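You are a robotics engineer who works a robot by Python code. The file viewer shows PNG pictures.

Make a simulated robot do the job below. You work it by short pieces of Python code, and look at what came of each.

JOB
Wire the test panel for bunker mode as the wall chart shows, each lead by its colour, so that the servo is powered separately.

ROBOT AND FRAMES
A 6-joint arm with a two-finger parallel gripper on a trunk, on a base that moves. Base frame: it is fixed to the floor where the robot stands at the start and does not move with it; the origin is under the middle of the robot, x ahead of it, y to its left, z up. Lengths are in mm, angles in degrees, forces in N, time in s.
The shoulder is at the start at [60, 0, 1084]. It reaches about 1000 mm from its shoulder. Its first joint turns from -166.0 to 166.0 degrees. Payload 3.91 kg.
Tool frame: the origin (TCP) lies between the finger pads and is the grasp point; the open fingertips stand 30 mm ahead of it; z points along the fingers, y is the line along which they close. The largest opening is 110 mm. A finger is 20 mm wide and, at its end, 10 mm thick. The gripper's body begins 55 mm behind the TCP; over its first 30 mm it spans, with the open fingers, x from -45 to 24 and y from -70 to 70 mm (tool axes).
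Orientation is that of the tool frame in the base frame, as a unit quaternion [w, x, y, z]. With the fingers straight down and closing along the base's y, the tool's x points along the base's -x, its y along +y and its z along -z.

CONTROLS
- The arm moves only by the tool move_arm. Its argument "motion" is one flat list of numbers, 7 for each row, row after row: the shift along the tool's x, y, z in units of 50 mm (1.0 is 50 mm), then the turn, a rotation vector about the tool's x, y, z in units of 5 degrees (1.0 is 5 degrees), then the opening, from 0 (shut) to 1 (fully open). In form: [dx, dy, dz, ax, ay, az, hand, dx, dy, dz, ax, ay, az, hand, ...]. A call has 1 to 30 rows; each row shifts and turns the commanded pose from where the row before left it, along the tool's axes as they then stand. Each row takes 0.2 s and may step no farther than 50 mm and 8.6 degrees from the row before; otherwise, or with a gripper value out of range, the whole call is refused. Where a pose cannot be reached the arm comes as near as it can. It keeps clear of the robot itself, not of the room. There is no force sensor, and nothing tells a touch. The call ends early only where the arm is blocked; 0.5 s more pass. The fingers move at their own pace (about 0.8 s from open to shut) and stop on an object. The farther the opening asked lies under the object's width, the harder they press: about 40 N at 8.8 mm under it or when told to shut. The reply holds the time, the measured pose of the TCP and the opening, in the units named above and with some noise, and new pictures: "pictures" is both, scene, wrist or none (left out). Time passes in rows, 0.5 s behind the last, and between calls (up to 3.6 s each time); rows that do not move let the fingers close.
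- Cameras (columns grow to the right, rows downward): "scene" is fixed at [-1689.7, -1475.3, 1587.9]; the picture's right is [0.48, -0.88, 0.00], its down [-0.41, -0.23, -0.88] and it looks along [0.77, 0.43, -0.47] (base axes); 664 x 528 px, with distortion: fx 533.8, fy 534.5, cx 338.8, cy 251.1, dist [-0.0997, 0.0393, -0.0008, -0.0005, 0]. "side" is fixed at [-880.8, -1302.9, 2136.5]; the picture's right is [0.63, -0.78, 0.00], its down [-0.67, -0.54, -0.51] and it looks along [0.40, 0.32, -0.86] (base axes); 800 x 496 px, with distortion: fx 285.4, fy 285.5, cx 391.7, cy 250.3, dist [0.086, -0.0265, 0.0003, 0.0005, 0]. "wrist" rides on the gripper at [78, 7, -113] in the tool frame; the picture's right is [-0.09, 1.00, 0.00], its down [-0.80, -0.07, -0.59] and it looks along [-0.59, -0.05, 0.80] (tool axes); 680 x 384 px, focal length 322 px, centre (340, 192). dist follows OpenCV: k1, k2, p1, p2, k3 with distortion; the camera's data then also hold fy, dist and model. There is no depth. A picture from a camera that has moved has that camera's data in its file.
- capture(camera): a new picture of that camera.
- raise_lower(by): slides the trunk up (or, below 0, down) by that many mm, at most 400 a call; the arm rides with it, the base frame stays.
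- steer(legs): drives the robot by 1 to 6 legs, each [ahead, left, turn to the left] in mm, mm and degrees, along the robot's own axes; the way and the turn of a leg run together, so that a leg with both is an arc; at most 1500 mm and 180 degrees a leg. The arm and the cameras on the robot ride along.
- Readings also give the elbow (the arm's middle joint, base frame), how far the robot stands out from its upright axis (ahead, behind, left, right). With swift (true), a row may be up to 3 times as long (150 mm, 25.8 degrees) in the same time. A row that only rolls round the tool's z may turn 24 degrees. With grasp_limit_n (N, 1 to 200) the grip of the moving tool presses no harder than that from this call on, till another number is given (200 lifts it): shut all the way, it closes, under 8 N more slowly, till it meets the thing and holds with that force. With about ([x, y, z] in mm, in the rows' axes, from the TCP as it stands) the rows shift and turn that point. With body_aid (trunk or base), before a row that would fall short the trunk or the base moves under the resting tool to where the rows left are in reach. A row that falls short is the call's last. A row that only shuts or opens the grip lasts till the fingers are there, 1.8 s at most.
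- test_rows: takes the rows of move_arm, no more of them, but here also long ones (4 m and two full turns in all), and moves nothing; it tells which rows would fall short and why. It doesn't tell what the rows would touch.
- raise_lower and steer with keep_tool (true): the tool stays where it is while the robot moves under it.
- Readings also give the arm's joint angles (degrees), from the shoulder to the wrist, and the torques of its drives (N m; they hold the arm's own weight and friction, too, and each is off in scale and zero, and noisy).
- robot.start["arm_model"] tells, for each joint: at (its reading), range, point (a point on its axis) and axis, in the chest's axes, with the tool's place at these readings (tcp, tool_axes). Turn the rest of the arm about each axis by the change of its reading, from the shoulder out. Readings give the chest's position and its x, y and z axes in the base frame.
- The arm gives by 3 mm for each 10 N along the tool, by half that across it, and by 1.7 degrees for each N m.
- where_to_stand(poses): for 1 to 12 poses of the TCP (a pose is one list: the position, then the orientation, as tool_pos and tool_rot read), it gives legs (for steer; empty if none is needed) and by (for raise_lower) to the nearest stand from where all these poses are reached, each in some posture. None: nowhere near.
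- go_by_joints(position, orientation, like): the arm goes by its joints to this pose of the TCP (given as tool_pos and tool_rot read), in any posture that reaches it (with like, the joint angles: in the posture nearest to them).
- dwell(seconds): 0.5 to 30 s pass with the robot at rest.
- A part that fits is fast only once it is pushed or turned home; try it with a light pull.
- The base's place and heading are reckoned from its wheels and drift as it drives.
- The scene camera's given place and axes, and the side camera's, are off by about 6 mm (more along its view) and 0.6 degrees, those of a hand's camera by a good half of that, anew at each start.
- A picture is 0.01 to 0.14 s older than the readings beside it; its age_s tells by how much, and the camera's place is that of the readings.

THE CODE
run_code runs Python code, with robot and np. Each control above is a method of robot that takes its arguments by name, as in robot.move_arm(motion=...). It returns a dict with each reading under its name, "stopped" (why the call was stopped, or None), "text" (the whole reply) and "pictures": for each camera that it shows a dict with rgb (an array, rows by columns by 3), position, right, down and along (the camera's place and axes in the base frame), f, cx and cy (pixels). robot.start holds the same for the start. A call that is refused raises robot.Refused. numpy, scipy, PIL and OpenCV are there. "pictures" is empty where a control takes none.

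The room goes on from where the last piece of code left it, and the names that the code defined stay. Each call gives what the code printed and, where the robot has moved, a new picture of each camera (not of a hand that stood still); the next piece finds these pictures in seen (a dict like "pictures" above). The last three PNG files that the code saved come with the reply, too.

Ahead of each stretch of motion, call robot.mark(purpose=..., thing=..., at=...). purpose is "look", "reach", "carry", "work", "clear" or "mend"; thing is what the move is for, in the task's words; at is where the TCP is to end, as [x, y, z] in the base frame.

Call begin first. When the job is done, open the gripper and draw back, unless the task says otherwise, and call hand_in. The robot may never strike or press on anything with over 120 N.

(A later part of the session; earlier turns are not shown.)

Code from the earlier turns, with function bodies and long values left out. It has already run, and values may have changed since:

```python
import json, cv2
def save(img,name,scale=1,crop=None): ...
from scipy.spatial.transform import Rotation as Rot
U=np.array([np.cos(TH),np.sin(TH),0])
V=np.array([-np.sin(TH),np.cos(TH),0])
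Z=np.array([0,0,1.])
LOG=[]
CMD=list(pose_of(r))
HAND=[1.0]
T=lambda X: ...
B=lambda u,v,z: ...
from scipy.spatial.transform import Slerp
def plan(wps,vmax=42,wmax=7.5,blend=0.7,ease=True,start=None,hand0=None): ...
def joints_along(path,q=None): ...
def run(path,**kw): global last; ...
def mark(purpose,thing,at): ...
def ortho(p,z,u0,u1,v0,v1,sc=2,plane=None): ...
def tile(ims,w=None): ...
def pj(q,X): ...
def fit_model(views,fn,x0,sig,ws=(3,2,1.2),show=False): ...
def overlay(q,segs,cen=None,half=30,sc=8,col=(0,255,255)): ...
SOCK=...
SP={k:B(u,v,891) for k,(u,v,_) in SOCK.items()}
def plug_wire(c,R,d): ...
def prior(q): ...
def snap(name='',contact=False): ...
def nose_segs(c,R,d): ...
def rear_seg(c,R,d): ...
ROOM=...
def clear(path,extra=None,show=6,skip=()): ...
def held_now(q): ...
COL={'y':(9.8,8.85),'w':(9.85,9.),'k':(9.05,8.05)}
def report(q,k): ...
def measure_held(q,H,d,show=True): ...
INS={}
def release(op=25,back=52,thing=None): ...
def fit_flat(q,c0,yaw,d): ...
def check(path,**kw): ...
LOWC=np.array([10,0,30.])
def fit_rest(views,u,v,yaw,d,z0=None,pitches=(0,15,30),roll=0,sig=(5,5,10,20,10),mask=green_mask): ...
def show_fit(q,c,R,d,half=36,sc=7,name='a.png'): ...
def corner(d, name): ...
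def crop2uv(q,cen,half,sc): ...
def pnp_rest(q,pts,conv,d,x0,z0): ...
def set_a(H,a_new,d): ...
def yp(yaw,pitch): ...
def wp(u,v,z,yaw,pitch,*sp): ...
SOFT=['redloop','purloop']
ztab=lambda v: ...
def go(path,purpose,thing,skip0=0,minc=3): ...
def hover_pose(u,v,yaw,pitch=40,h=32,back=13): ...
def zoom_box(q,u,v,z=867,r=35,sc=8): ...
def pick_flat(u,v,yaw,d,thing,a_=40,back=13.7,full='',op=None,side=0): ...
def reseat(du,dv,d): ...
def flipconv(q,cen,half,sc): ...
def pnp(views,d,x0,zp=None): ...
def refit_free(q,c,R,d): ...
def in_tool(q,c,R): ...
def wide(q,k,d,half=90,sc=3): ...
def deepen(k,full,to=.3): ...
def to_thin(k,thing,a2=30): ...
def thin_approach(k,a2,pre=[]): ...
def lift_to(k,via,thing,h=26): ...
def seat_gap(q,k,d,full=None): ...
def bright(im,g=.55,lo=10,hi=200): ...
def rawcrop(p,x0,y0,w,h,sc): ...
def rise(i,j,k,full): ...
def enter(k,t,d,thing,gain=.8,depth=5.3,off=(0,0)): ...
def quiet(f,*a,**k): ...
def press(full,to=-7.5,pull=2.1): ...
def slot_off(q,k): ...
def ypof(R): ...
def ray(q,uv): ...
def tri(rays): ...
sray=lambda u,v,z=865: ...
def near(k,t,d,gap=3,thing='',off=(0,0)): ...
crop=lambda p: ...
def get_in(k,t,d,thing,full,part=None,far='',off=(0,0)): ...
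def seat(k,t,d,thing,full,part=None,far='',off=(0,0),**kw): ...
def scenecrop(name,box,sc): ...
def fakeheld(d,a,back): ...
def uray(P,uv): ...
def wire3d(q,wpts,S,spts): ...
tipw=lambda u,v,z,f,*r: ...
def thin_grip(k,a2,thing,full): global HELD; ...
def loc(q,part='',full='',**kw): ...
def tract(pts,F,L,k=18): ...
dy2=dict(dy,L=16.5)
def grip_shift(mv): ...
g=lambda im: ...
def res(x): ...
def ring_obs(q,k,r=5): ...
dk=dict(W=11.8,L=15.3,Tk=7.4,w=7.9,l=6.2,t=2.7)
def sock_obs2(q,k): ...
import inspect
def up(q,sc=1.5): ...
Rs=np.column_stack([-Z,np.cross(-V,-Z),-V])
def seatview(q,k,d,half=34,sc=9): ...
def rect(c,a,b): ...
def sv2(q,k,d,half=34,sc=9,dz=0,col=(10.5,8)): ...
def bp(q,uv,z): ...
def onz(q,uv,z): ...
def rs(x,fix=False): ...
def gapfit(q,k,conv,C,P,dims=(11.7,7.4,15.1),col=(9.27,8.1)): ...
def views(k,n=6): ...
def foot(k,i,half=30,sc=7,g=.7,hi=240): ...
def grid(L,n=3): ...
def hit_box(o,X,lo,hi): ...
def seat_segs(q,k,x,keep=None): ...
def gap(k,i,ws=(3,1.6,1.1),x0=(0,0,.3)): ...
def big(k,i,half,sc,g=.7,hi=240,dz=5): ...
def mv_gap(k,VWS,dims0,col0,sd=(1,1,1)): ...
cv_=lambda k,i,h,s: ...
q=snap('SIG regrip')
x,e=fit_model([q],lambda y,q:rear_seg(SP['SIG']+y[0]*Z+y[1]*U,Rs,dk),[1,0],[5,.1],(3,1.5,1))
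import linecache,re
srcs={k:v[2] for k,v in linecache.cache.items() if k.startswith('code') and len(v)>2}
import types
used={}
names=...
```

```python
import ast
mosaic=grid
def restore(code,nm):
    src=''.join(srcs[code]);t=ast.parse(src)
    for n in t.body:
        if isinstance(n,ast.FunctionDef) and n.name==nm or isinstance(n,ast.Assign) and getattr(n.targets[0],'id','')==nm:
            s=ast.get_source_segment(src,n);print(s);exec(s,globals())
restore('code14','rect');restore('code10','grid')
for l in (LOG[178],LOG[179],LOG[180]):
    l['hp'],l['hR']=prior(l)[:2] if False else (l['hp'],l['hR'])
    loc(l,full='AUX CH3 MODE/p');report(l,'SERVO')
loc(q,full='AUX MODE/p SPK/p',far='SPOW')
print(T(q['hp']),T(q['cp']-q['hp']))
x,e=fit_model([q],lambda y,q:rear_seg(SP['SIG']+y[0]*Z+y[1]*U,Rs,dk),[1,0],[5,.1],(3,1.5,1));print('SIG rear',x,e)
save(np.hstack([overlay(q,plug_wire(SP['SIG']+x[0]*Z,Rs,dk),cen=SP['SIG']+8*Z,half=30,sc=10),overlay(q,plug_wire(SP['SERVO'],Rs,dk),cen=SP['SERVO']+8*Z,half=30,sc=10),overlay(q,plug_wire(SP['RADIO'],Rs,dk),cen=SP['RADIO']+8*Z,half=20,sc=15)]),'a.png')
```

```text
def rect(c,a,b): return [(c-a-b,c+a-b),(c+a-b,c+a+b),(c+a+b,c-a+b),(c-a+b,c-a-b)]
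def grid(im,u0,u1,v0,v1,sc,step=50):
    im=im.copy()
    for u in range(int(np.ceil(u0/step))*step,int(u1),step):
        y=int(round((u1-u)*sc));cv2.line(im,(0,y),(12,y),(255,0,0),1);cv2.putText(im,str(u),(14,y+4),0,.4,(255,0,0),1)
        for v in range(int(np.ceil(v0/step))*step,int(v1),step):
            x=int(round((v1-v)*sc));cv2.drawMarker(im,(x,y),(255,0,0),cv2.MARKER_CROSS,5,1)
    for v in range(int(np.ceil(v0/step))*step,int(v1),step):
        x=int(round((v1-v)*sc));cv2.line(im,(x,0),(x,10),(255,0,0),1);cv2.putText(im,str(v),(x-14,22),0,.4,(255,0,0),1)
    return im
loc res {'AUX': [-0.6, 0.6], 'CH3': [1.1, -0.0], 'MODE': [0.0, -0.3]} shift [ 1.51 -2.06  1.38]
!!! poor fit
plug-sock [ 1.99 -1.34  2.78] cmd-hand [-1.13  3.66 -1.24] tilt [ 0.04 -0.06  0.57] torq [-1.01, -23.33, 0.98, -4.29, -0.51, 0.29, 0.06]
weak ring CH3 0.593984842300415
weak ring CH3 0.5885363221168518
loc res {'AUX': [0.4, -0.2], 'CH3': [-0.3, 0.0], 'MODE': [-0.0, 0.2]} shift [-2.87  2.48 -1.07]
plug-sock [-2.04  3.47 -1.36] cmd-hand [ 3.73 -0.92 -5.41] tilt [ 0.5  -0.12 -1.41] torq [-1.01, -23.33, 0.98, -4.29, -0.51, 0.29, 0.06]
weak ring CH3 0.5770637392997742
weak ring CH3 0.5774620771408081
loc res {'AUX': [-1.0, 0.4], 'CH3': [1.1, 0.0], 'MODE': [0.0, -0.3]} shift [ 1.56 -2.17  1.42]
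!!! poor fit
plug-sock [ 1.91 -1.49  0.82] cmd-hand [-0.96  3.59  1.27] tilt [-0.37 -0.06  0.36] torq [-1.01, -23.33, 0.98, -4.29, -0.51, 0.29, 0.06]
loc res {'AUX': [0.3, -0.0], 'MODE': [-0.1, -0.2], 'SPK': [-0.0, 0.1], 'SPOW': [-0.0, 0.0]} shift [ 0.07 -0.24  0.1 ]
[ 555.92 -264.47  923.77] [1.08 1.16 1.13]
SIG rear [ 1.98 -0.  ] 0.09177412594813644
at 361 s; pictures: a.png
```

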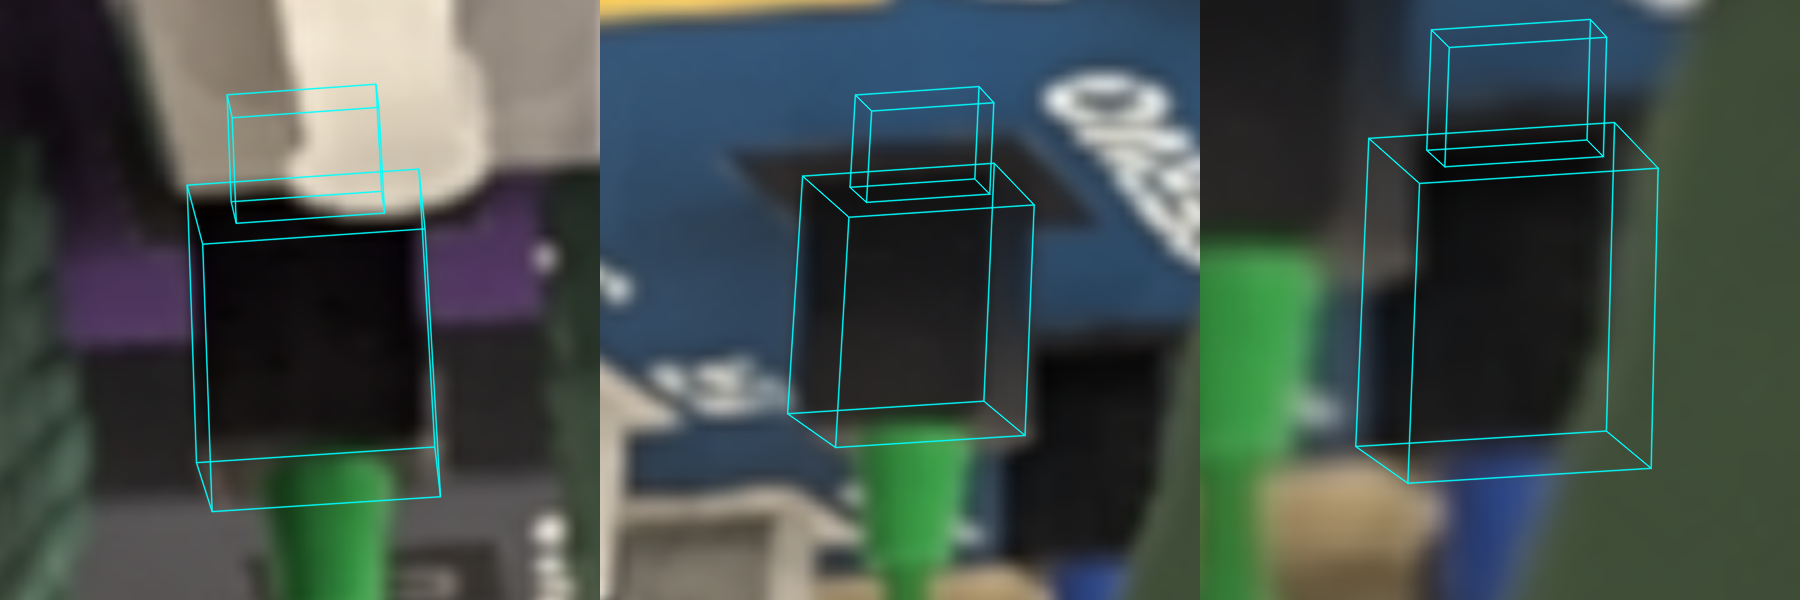

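```python
from scipy.ndimage import map_coordinates
def face(l,k,d=dk,sc=20,zr=(-6,20),ur=12):
    zs=np.arange(zr[1],zr[0],-1/sc);us=np.arange(-ur,ur,1/sc)
    X=SP[k]-d['Tk']/2*V+us[None,:,None]*U+zs[:,None,None]*Z
    uv=pj(l,X.reshape(-1,3)).reshape(len(zs),len(us),2).astype(np.float32)
    im=cv2.remap(np.asarray(bright(l['rgb'],.5,5,170)),uv[...,0],uv[...,1],cv2.INTER_CUBIC)
    cam=T(l['position'])-T(SP[k]);cv0=COL[SOCK[k][2]][1];zc=-(cv0-d['Tk']/2)*cam[2]/(-cam[1]-cv0)
    im=im.copy()
    for z,col in((0,(255,0,0)),(zc,(255,255,0)),(d['L'],(255,0,0))):
        y=int(round((zr[1]-z)*sc))
        for x0 in (0,len(us)//2-10,len(us)-20): cv2.line(im,(x0,y),(x0+20,y),col,1)
    cv2.putText(im,'%s %s'%(k,l['name']),(4,14),0,.5,(255,0,0),1);return im
save(mosaic([face(*x) for x in((LOG[159],'CH2'),(LOG[163],'CH2'),(LOG[176],'CH2'),(q,'SERVO'),(q,'RADIO'),(LOG[176],'RADIO'),(LOG[176],'SIG'),(LOG[168],'RADIO'),(LOG[169],'RADIO'))]),'a.png')
```

```text
at 361 s; pictures: a.png
```

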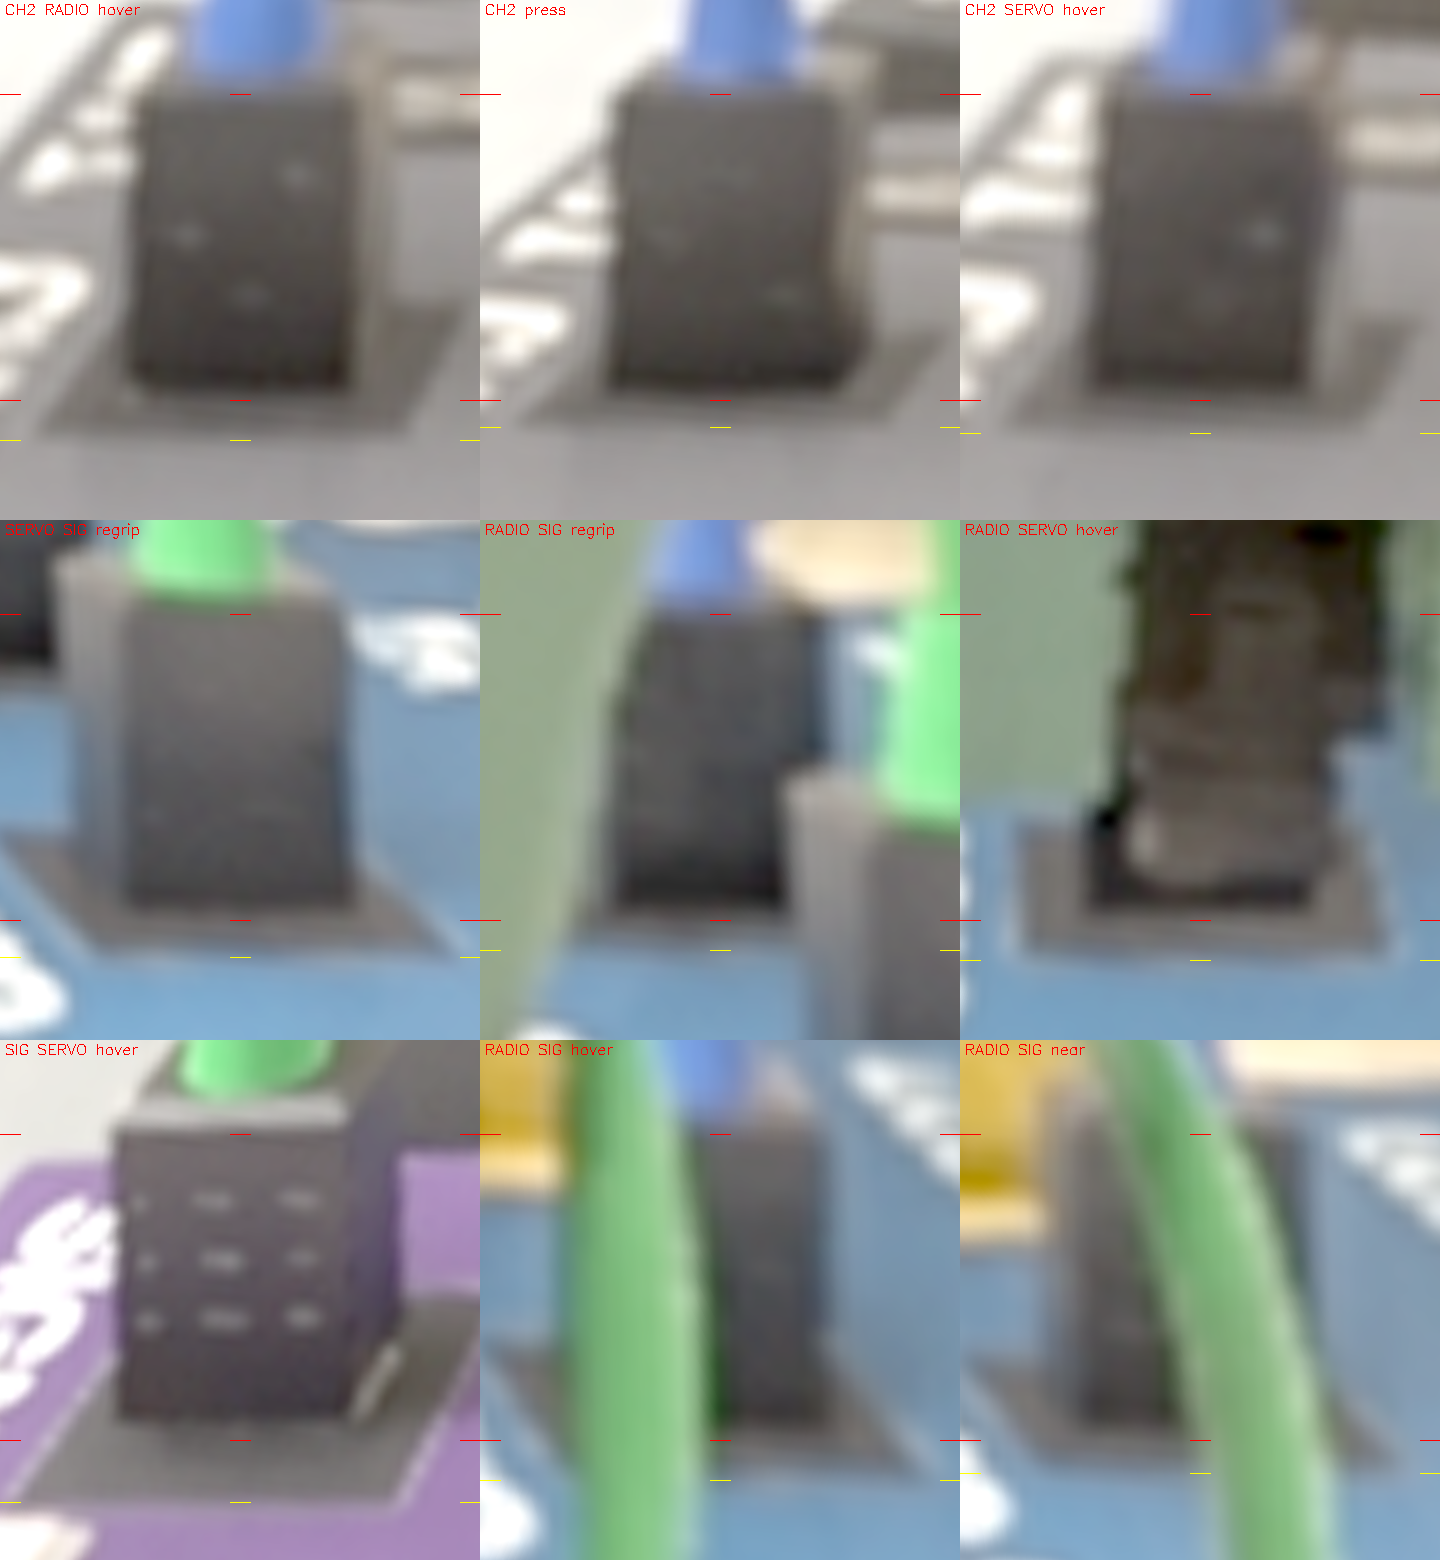

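```python
mv=1.8*V+.9*Z
c_=SP['SIG']+1.25*Z
HELD=(q['hR'].T@(c_-q['hp']-mv),q['hR'].T@Rs);print(HELD[0],'clear %.1f'%((HELD[0]-LOWC)@HELD[1][:,0]))
mark('mend','green lead',q['hp']+mv+8*Z)
run([(CMD[0]+mv,CMD[1],HAND[0]),(CMD[0]+mv,CMD[1],0),(CMD[0]+mv,CMD[1],0),(CMD[0]+mv,CMD[1],0)])
qa=snap('SIG regrip shut',True);FULL='AUX MODE/p SPK/p';loc(qa,full=FULL,far='SPOW');report(qa,'SIG')
p0=CMD[0].copy();run([(p0+2*Z,CMD[1],0)]);qb=snap('SIG try',True);loc(qb,full=FULL,far='SPOW');report(qb,'SIG')
run([(p0+5*Z,CMD[1],0),(p0+8*Z,CMD[1],0)]);qc=snap('SIG clear');loc(qc,full=FULL,far='SPOW');report(qc,'SIG')
save(tile([np.asarray(bright(np.asarray(rawcrop(l,303,106,70,80,6)),.6,15,200)) for l in(qa,qb,qc)]),'a.png')
```

```text
[ 3.23  0.14 36.84] clear 1.5
t 362.3 at [ 555.52 -264.58  924.6 ] err [-1.48 -3.07 -1.21] deg 0.19 open 10.7 stopped None q [  15.7   48.9   85.    39.2   63.6 -129.7] chestz 1085.5
loc res {'AUX': [-0.0, -0.0], 'MODE': [-0.2, -0.2], 'SPK': [0.1, 0.1], 'SPOW': [0.1, 0.0]} shift [-0.38  1.15  0.28]
plug-sock [-0.65 -0.86  0.74] cmd-hand [1.72 2.   1.63] tilt [-0.16 -0.14 -0.1 ] torq [-1.19, -24.49, 1.16, -4.53, -0.16, 0.34, -0.08]
t 362.8 at [ 554.24 -263.03  925.1 ] err [-2.76 -1.52 -2.71] deg 0.39 open 10.7 stopped None q [  15.7   48.7   85.    39.1   63.5 -129.5] chestz 1085.4
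loc res {'AUX': [0.2, 0.0], 'MODE': [-0.1, -0.2], 'SPK': [-0.0, 0.1], 'SPOW': [-0.0, 0.0]} shift [ 0.76 -0.41 -0.03]
plug-sock [-0.38 -1.08  1.63] cmd-hand [1.41 2.11 2.67] tilt [-0.36 -0.11 -0.02] torq [-1.46, -26.09, 0.71, -4.54, 0.13, 0.76, -0.06]
t 363.5 at [ 555.78 -263.9   932.8 ] err [-1.22 -2.4  -1.01] deg 0.45 open 10.7 stopped None q [  15.7   47.9   84.8   39.1   64.4 -129.1] chestz 1085.6
loc res {'AUX': [0.2, -0.0], 'MODE': [-0.2, -0.2], 'SPK': [-0.0, 0.1], 'SPOW': [-0.0, 0.0]} shift [ 0.84 -0.31  0.08]
plug-sock [ 0.68 -0.37  9.58] cmd-hand [0.46 1.55 0.82] tilt [-0.08 -0.24 -0.13] torq [-1.1, -23.18, 0.68, -4.48, -0.58, 0.34, -0.01]
at 364 s; pictures: scene, wrist, side, a.png
```

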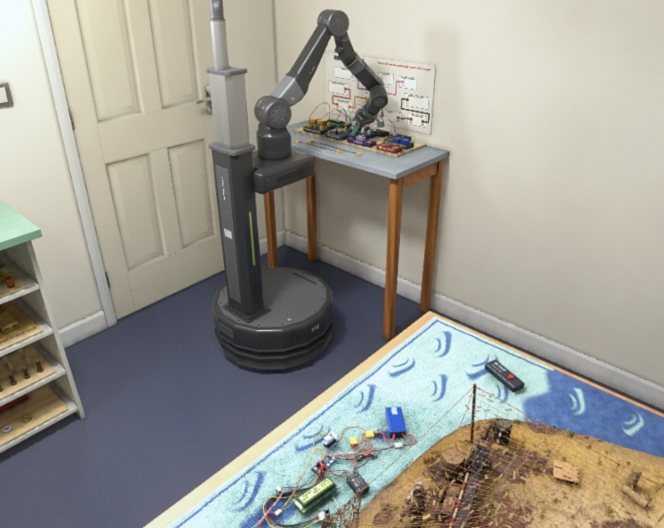

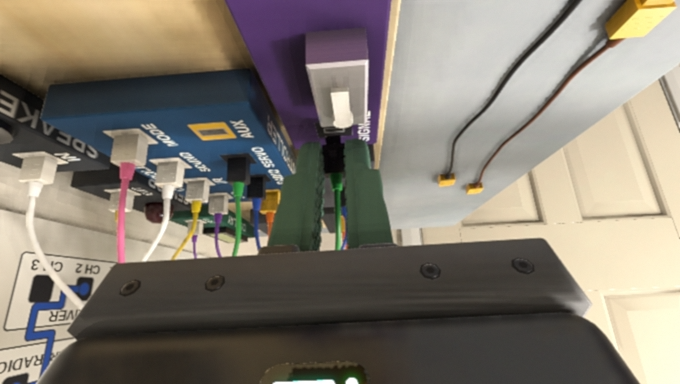

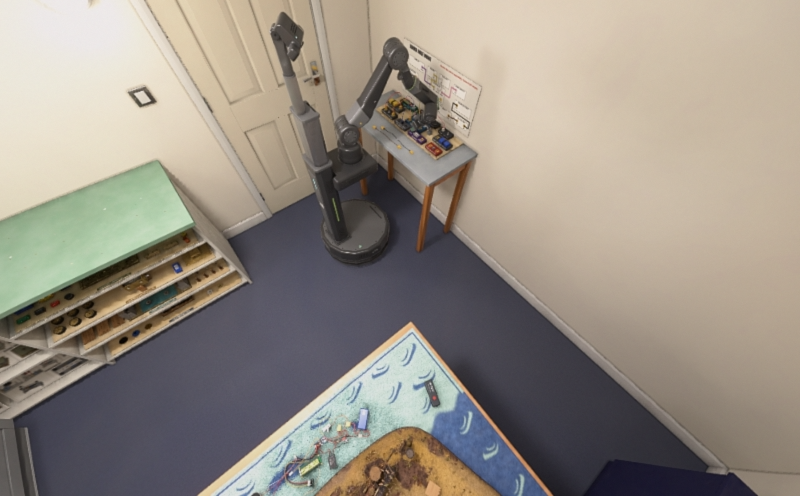

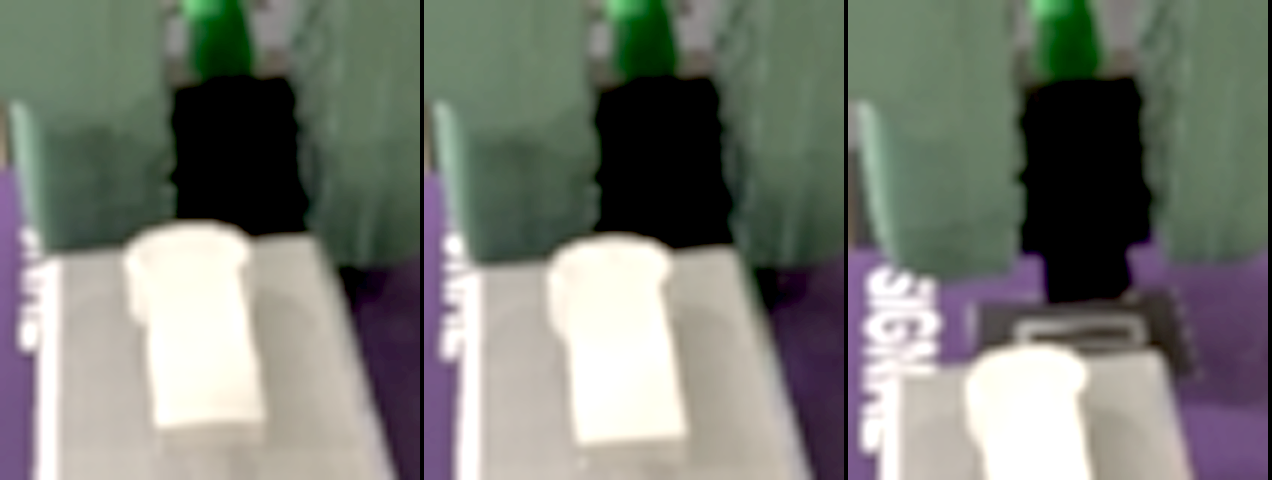

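```python
Hs=(qa['hR'].T@(SP['SIG']+1.25*Z+.15*V-qa['hp']),qa['hR'].T@Rs);print('from socket',Hs[0])
HELD=measure_held(qc,(np.array([Hs[0][0],0,Hs[0][2]]),HELD[1]),dk)
for l in (qa,qb,qc): report(l,'SIG')
print(ring_obs(qc,'SIG',r=3))
Rp_=qc['hR']@HELD[1];cc_=held_now(qc)[0];land=cc_-Z*((cc_-SP['SIG'])[2])
save(overlay(dict(qc,rgb=np.asarray(bright(qc['rgb'],.6,5,200))),nose_segs(cc_,Rp_,dk)+rect(land,U*dk['w']/2,V*dk['t']/2),cen=SP['SIG']+7*Z,half=30,sc=16),'b.png')
```

```text
from socket [ 2.11 -0.51 37.02]
nose [1.31 0.28 7.54] e 0.10 rear [0.]
held [ 2.89 -0.28 38.08] a=36.1 finger clearance 2.3
plug-sock [-0.22  0.15 -0.06] cmd-hand [1.72 2.   1.63] tilt [-0.16 -0.14 -0.1 ] torq [-1.1, -23.18, 0.68, -4.48, -0.58, 0.34, -0.01]
plug-sock [ 0.04 -0.07  0.83] cmd-hand [1.41 2.11 2.67] tilt [-0.36 -0.11 -0.02] torq [-1.1, -23.18, 0.68, -4.48, -0.58, 0.34, -0.01]
plug-sock [1.1  0.64 8.78] cmd-hand [0.46 1.55 0.82] tilt [-0.08 -0.24 -0.13] torq [-1.1, -23.18, 0.68, -4.48, -0.58, 0.34, -0.01]
(np.float64(-4.308927297592163), np.float64(-5.662366062402725), 0.2388821691274643)
at 364 s; pictures: a.png, b.png
```

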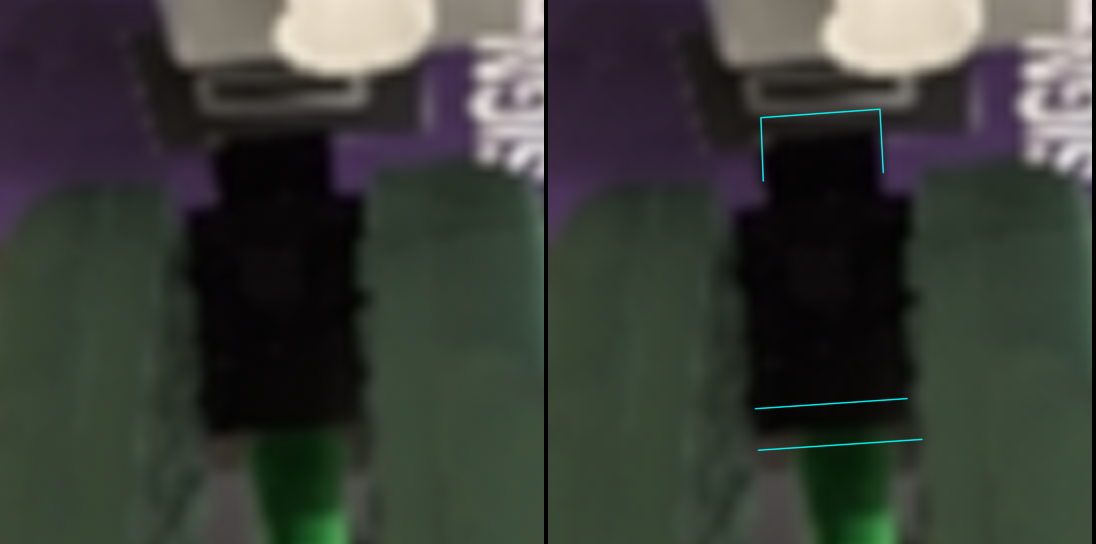

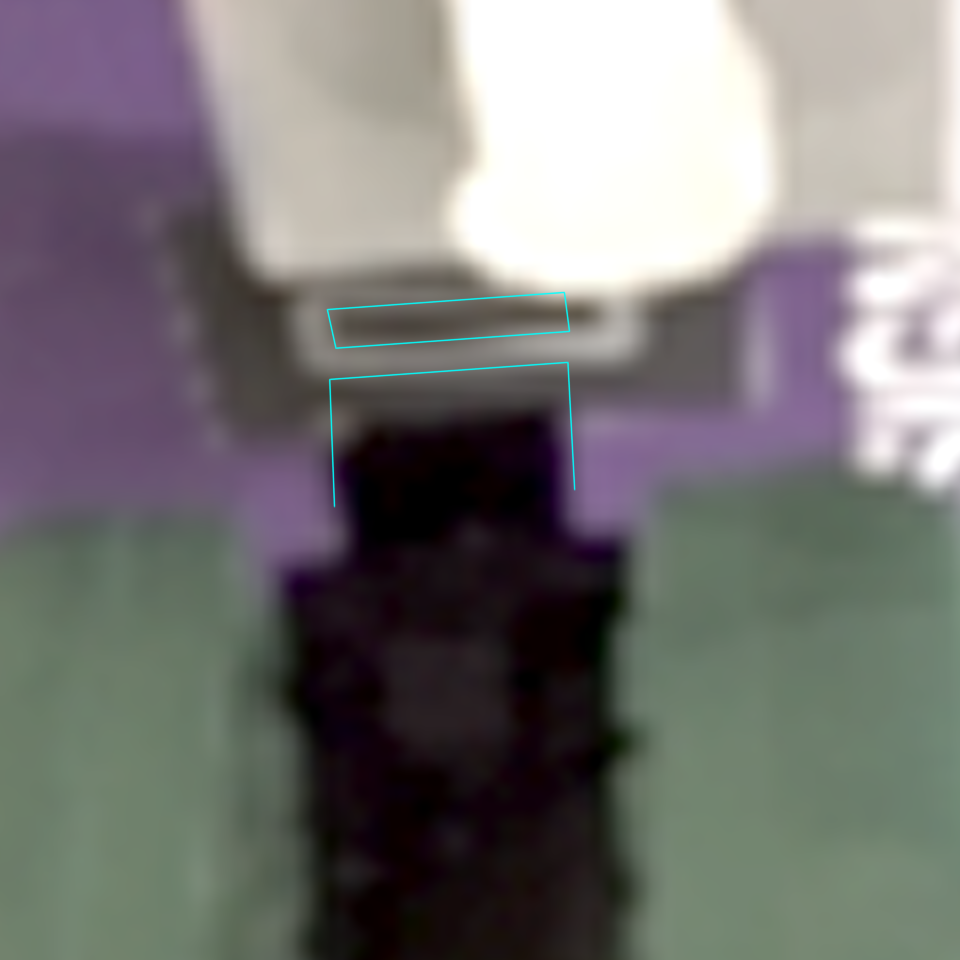

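```python
HELD=(np.array([2.08,-.28,36.98]),HELD[1]);report(qc,'SIG')
enter('SIG',-V,dk,'green lead',depth=5.2,gain=.9,off=(0,0))
p=snap('entered',True);loc(p,full=FULL,far='SPOW');report(p,'SIG')
save(tile([np.asarray(bright(np.asarray(rawcrop(l,303,106,70,80,6)),.6,15,200)) for l in(qa,p)]),'a.png')
```

```text
plug-sock [ 1.1   0.65 10.14] cmd-hand [0.46 1.55 0.82] tilt [-0.08 -0.24 -0.13] torq [-1.1, -23.18, 0.68, -4.48, -0.58, 0.34, -0.01]
t 364.9 at [ 555.18 -264.86  925.  ] err [-0.83 -2.77  0.49] deg 0.44 open 10.7 stopped None q [  15.9   49.    85.    39.6   63.7 -130.2] chestz 1085.5
   plug-sock [-0.15 -0.79  1.73] cmd 1.0 torq [ -0.46 -21.02  -1.85  -1.02   0.08  -0.08]
loc res {'AUX': [-0.2, -0.1], 'MODE': [-0.2, -0.1], 'SPK': [0.1, 0.1], 'SPOW': [0.1, 0.0]} shift [ 0.35  0.8  -0.06]
plug-sock [-0.33 -0.05  1.39] cmd-hand [0.99 1.79 0.36] tilt [ 0.14 -0.37 -0.17] torq [-0.46, -21.02, 0.46, -1.85, -1.02, 0.08, -0.08]
at 365 s; pictures: scene, wrist, side, a.png
```

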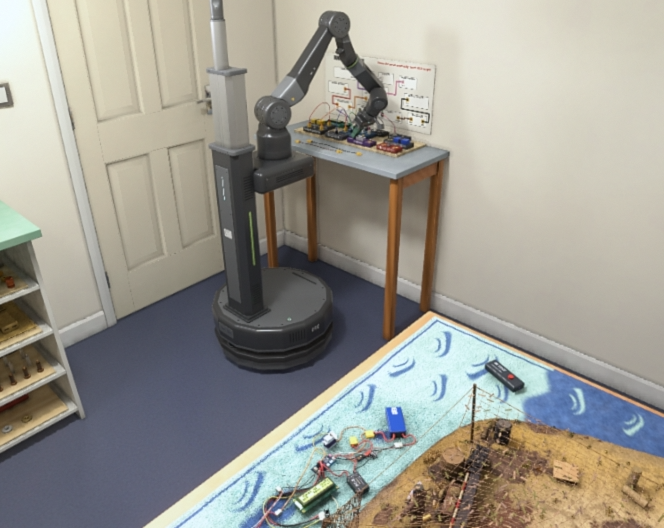

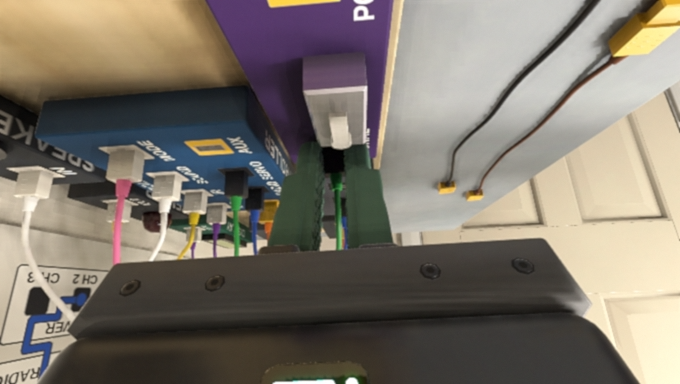

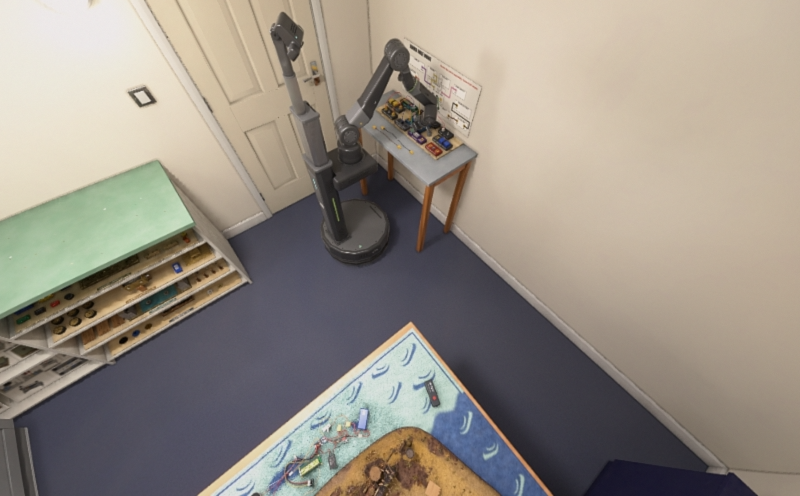

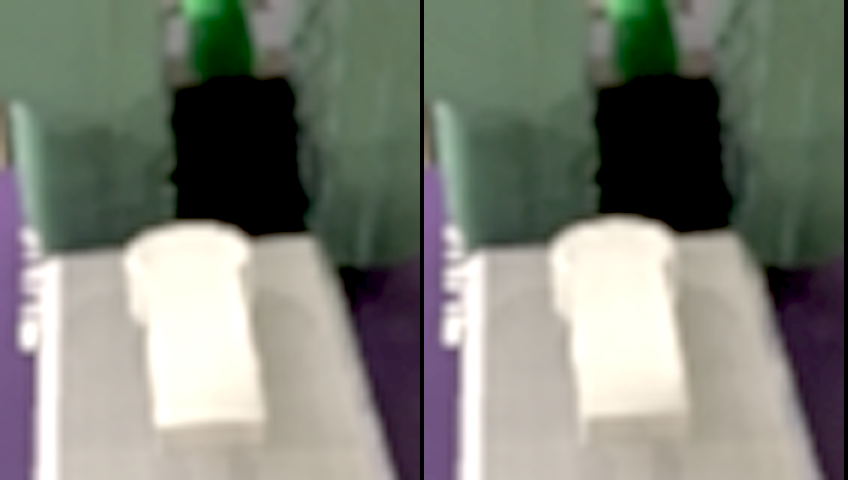

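```python
pc,Rc=INS['pc'],INS['Rc'];h0=(CMD[0]-pc)[2];mark('work','green lead',INS['a'])
run([(pc+h*Z,Rc,0) for h in np.linspace(h0,-8,5)[1:]]);q1=snap('press',True);loc(q1,full=FULL,far='SPOW');report(q1,'SIG')
print('low finger z',(q1['hp']+q1['hR']@LOWC)[2])
hm=(q1['hp']-pc)[2]+.4+INS['zoff'];INS['home']=hm;print(hm)
run([(pc+h*Z,Rc,0) for h in(-4+hm*.5,hm,hm+1.7)]);q2=snap('pull',True);loc(q2,full=FULL,far='SPOW');report(q2,'SIG')
save(tile([np.asarray(bright(np.asarray(rawcrop(l,303,106,70,80,6)),.6,15,200)) for l in(p,q1,q2)]),'a.png')
```

```text
t 366.0 at [ 556.15 -266.38  923.  ] err [ 0.14 -4.29  7.49] deg 1.14 open 10.5 stopped None q [  16.3   49.6   84.5   40.2   64.2 -130.9] chestz 1086.4
loc res {'AUX': [0.3, -0.0], 'MODE': [-0.0, -0.1], 'SPK': [-0.1, 0.1], 'SPOW': [-0.0, 0.0]} shift [ 0.06  1.49 -0.02]
plug-sock [ 0.19  0.05 -0.15] cmd-hand [ 0.49  2.11 -6.82] tilt [ 0.92 -0.45 -0.11] torq [0.83, -12.69, 0.44, -0.28, -2.67, -2.2, -0.11]
low finger z 892.3964543743984
-0.10626765553820972
t 366.8 at [ 555.42 -263.26  923.5 ] err [-0.59 -1.18 -1.61] deg 0.44 open 10.5 stopped None q [  15.8   48.9   85.1   39.4   63.3 -130. ] chestz 1085.9
loc res {'AUX': [0.3, 0.0], 'MODE': [-0.1, -0.2], 'SPK': [-0.0, 0.1], 'SPOW': [-0.0, 0.0]} shift [-0.3   0.49  0.02]
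plug-sock [ 0.25  0.16 -0.03] cmd-hand [0.38 1.39 2.25] tilt [-0.19 -0.35 -0.14] torq [-1.13, -24.51, 0.57, -2.75, -0.7, 1.13, 0.04]
at 367 s; pictures: scene, wrist, side, a.png
```

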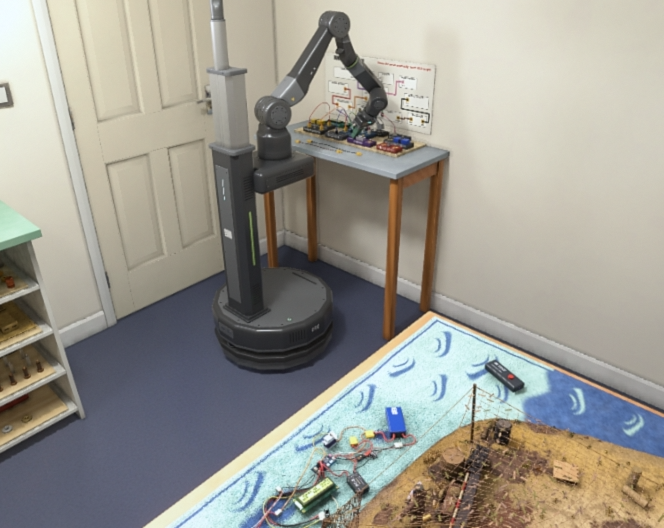

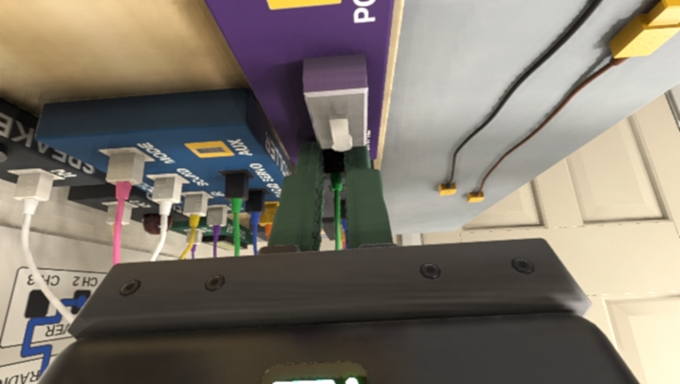

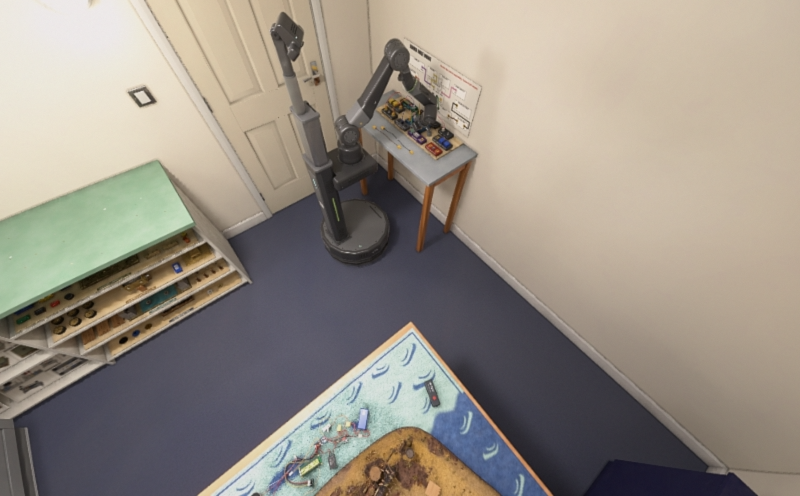

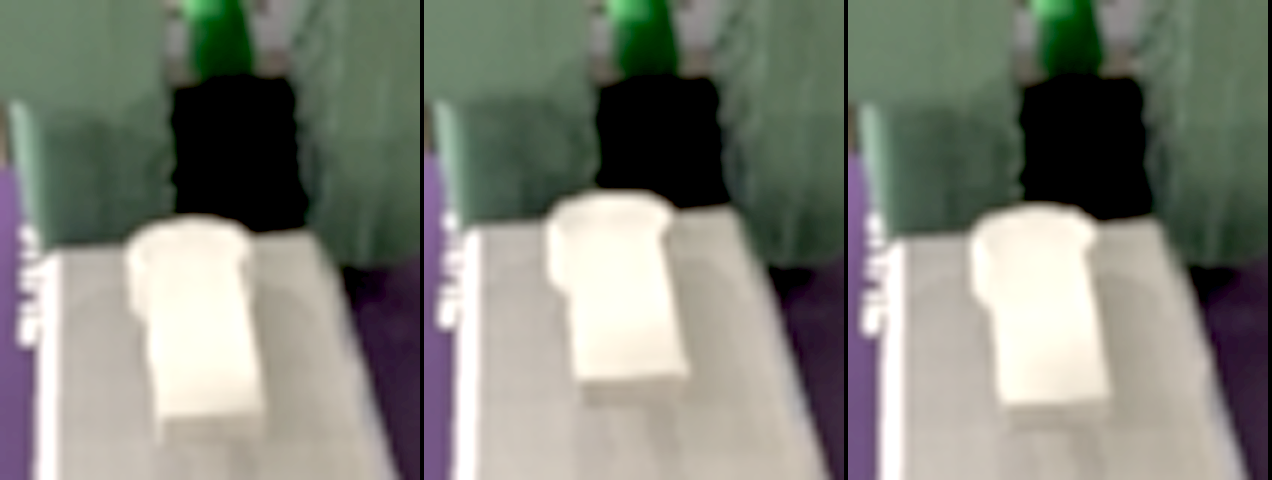

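```python
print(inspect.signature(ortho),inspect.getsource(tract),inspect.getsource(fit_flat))
box=(360,600,-480,20)
ims=[grid(np.asarray(ortho(l,861,*box,sc=2.5)),*box,2.5) for l in (LOG[173],LOG[182+0],LOG[168])]
save(np.vstack(ims[:2]),'a.png');save(ims[2],'b.png')
```

```text
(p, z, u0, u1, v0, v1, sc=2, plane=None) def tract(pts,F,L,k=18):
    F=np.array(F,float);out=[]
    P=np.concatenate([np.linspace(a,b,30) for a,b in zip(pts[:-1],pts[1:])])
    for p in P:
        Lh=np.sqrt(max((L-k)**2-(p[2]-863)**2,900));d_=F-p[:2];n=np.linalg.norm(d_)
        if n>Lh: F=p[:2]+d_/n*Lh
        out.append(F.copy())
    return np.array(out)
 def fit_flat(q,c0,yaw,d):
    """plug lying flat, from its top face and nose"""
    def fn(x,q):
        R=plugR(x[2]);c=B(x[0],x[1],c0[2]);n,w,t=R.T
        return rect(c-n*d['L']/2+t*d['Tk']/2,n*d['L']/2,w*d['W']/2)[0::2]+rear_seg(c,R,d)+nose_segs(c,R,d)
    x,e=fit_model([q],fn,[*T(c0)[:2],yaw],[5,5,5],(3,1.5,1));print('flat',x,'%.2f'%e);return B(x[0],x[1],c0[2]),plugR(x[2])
at 367 s; pictures: a.png, b.png
```

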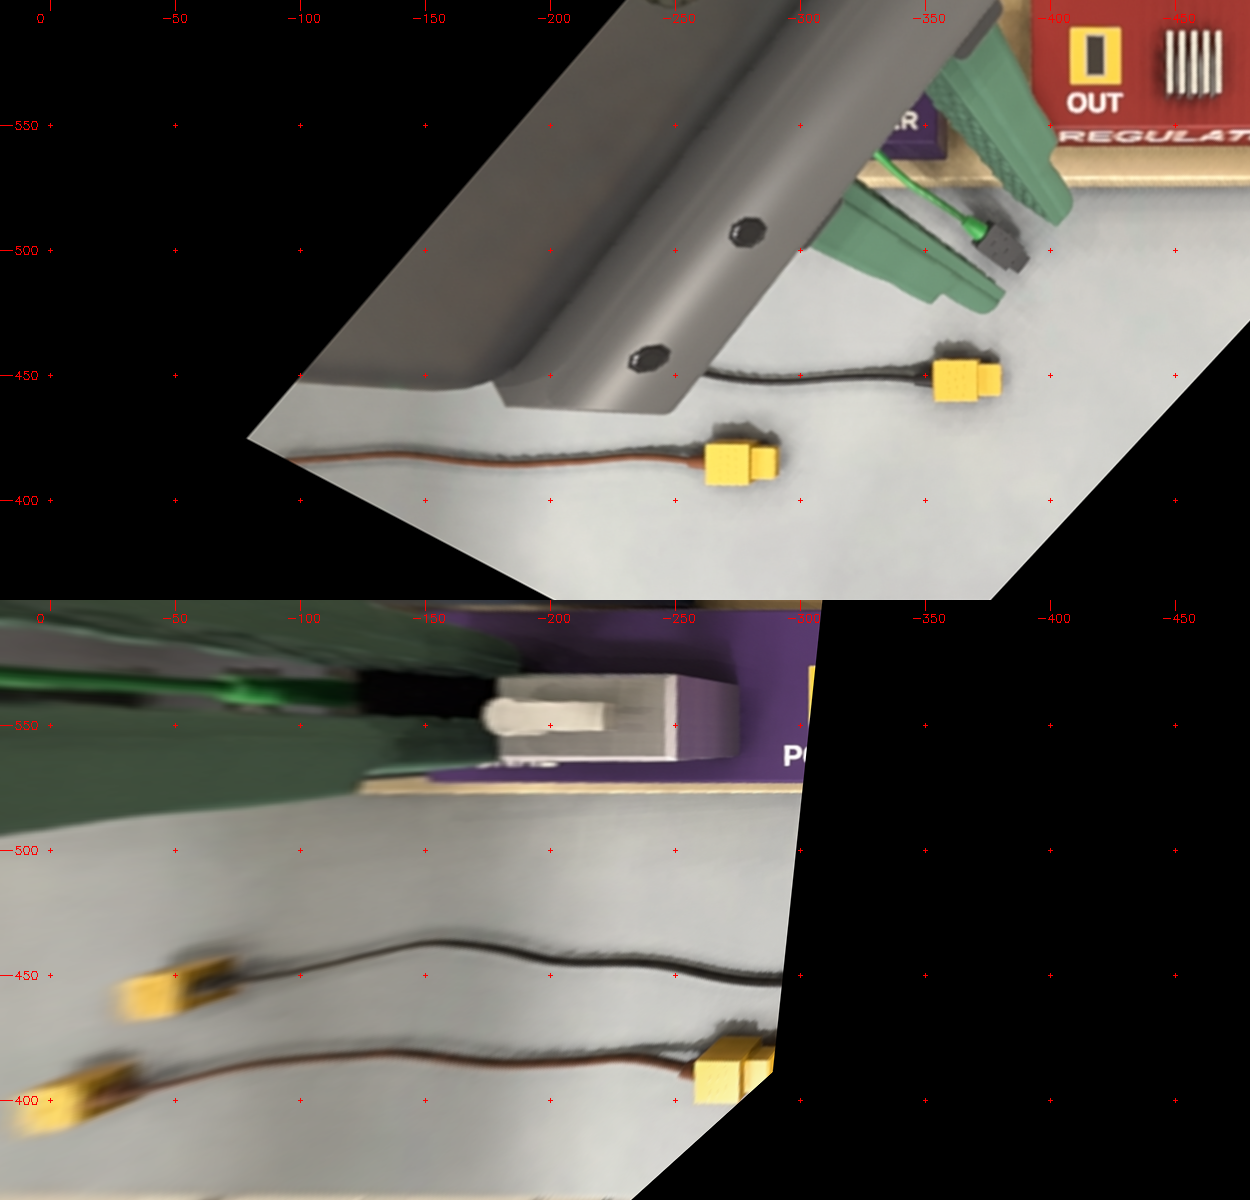

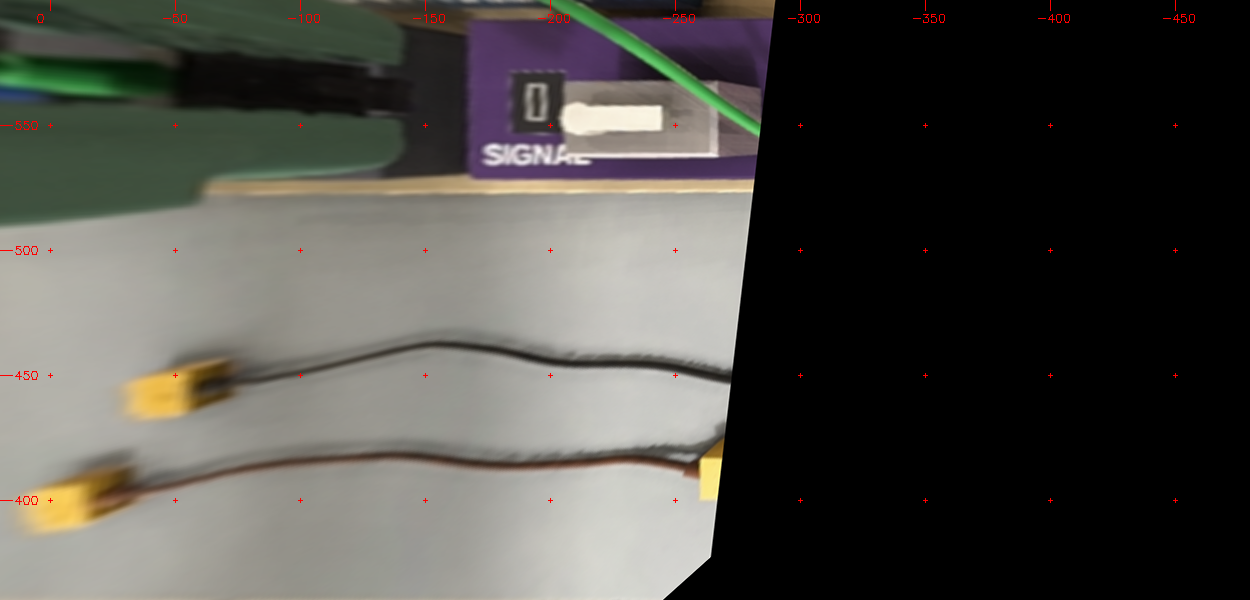

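```python
cb,Rb=fit_flat(LOG[173],B(416,-280,ztab(-280)+4.1),-90,dy2);ck,Rk=fit_flat(LOG[173],B(449,-371,ztab(-371)+4.1),-90,dy2)
a0=INS['pc']+INS['home']*Z;Rr=INS['Rc'];w1=a0-48*Rr[:,2]
ph,Rh=hover_pose(*T(cb)[:2],-90,40,32);sl=Slerp([0,1],Rot.from_matrix([Rr,Rh]));S_=lambda f:sl(f).as_matrix();print(T(ph))
wps=[(w1,Rr,None,.8),(B(490,-305,968),S_(.2),None),(B(432,-280,950),S_(.7),None),(ph,Rh,None,.7)]
path=plan(wps,vmax=35,wmax=8,start=(a0,Rr),hand0=24/110);check(path,skip=SOFT);print(clear(path,skip=[k for k in ROOM if k not in SOFT]))
print(joints_along(path))
```

```text
flat [ 416.1  -278.96  -90.54] 0.09
flat [ 448.74 -371.38  -89.9 ] 0.24
[ 416.8  -248.91  918.14]
16 rows; nan 0 end q [-25.  49. 125. -61.  53.  -7.] margin [139.  69.  26. 103.  48.  43.] forearm: wall 124, above 1015 -23
  clear [(7.8, 'finger', 'svbody', 0), (9.4, 'finger', 'horn', 0), (11.9, 'finger', 'servo', 0), (23.3, 'finger', 'ctrl', 0)]
[(-6.0, 'finger', 'grnloop', 0), (16.7, 'body', 'grnloop', 0), (38.7, 'back', 'pinloop', 0), (39.8, 'body', 'pinloop', 0), (44.0, 'back', 'grnloop', 0), (47.7, 'body', 'whiloop', 0)]
[[  16.31   48.12   84.44   38.63   65.07 -129.09]
 [  17.45   46.2    84.23   36.94   66.81 -128.14]
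 [  17.58   42.99   87.01   33.33   64.82 -126.53]
 [  16.31   38.89   92.75   27.7    58.93 -123.47]
 [  13.75   35.43   98.47   21.08   52.24 -118.07]
 [   9.78   33.25  103.41   13.16   45.75 -109.59]
 [   5.16   31.98  108.25    3.14   39.96  -97.95]
 [   0.5    31.44  113.3    -9.48   35.51  -83.12]
 [  -3.87   31.7   118.37  -24.56   33.15  -65.43]
 [  -7.56   32.8   122.49  -38.8    33.6   -48.46]
 [ -10.83   34.77  124.95  -48.96   36.02  -35.33]
 [ -13.95   37.39  126.05  -55.14   39.21  -25.91]
 [ -17.14   40.39  126.45  -58.87   42.93  -18.58]
 [ -20.4    43.7   126.34  -60.78   46.96  -12.77]
 [ -23.27   46.82  125.87  -61.29   50.62   -8.65]
 [ -24.87   48.66  125.45  -61.21   52.72   -6.65]]
at 367 s; pictures: none, as the robot has not moved
```

```python
w1,Rr=release(24,48)
path=plan(wps,vmax=35,wmax=8)
run(path[:3]);mark('reach','brown lead',ph);run(path[3:])
q=snap('brown R hover');save(up(q,2),'a.png')
```

```text
t 367.7 at [ 555.04 -262.94  923.2 ] err [-0.97 -0.85 -0.21] deg 0.17 open 23.4 stopped None q [  15.8   49.1   84.9   39.5   63.7 -129.9] chestz 1086.3
t 368.8 at [ 537.85 -295.38  962.2 ] err [-0.16 -2.1   0.07] deg 0.47 open 23.4 stopped None q [  18.1   43.    86.8   33.4   65.1 -127.2] chestz 1085.6
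t 372.4 at [ 414.87 -250.49  915.6 ] err [-1.93 -1.58 -2.54] deg 0.22 open 23.4 stopped None q [-24.2  48.7 126.1 -62.5  52.1  -6. ] chestz 1085.4
at 372 s; pictures: scene, wrist, side, a.png
```

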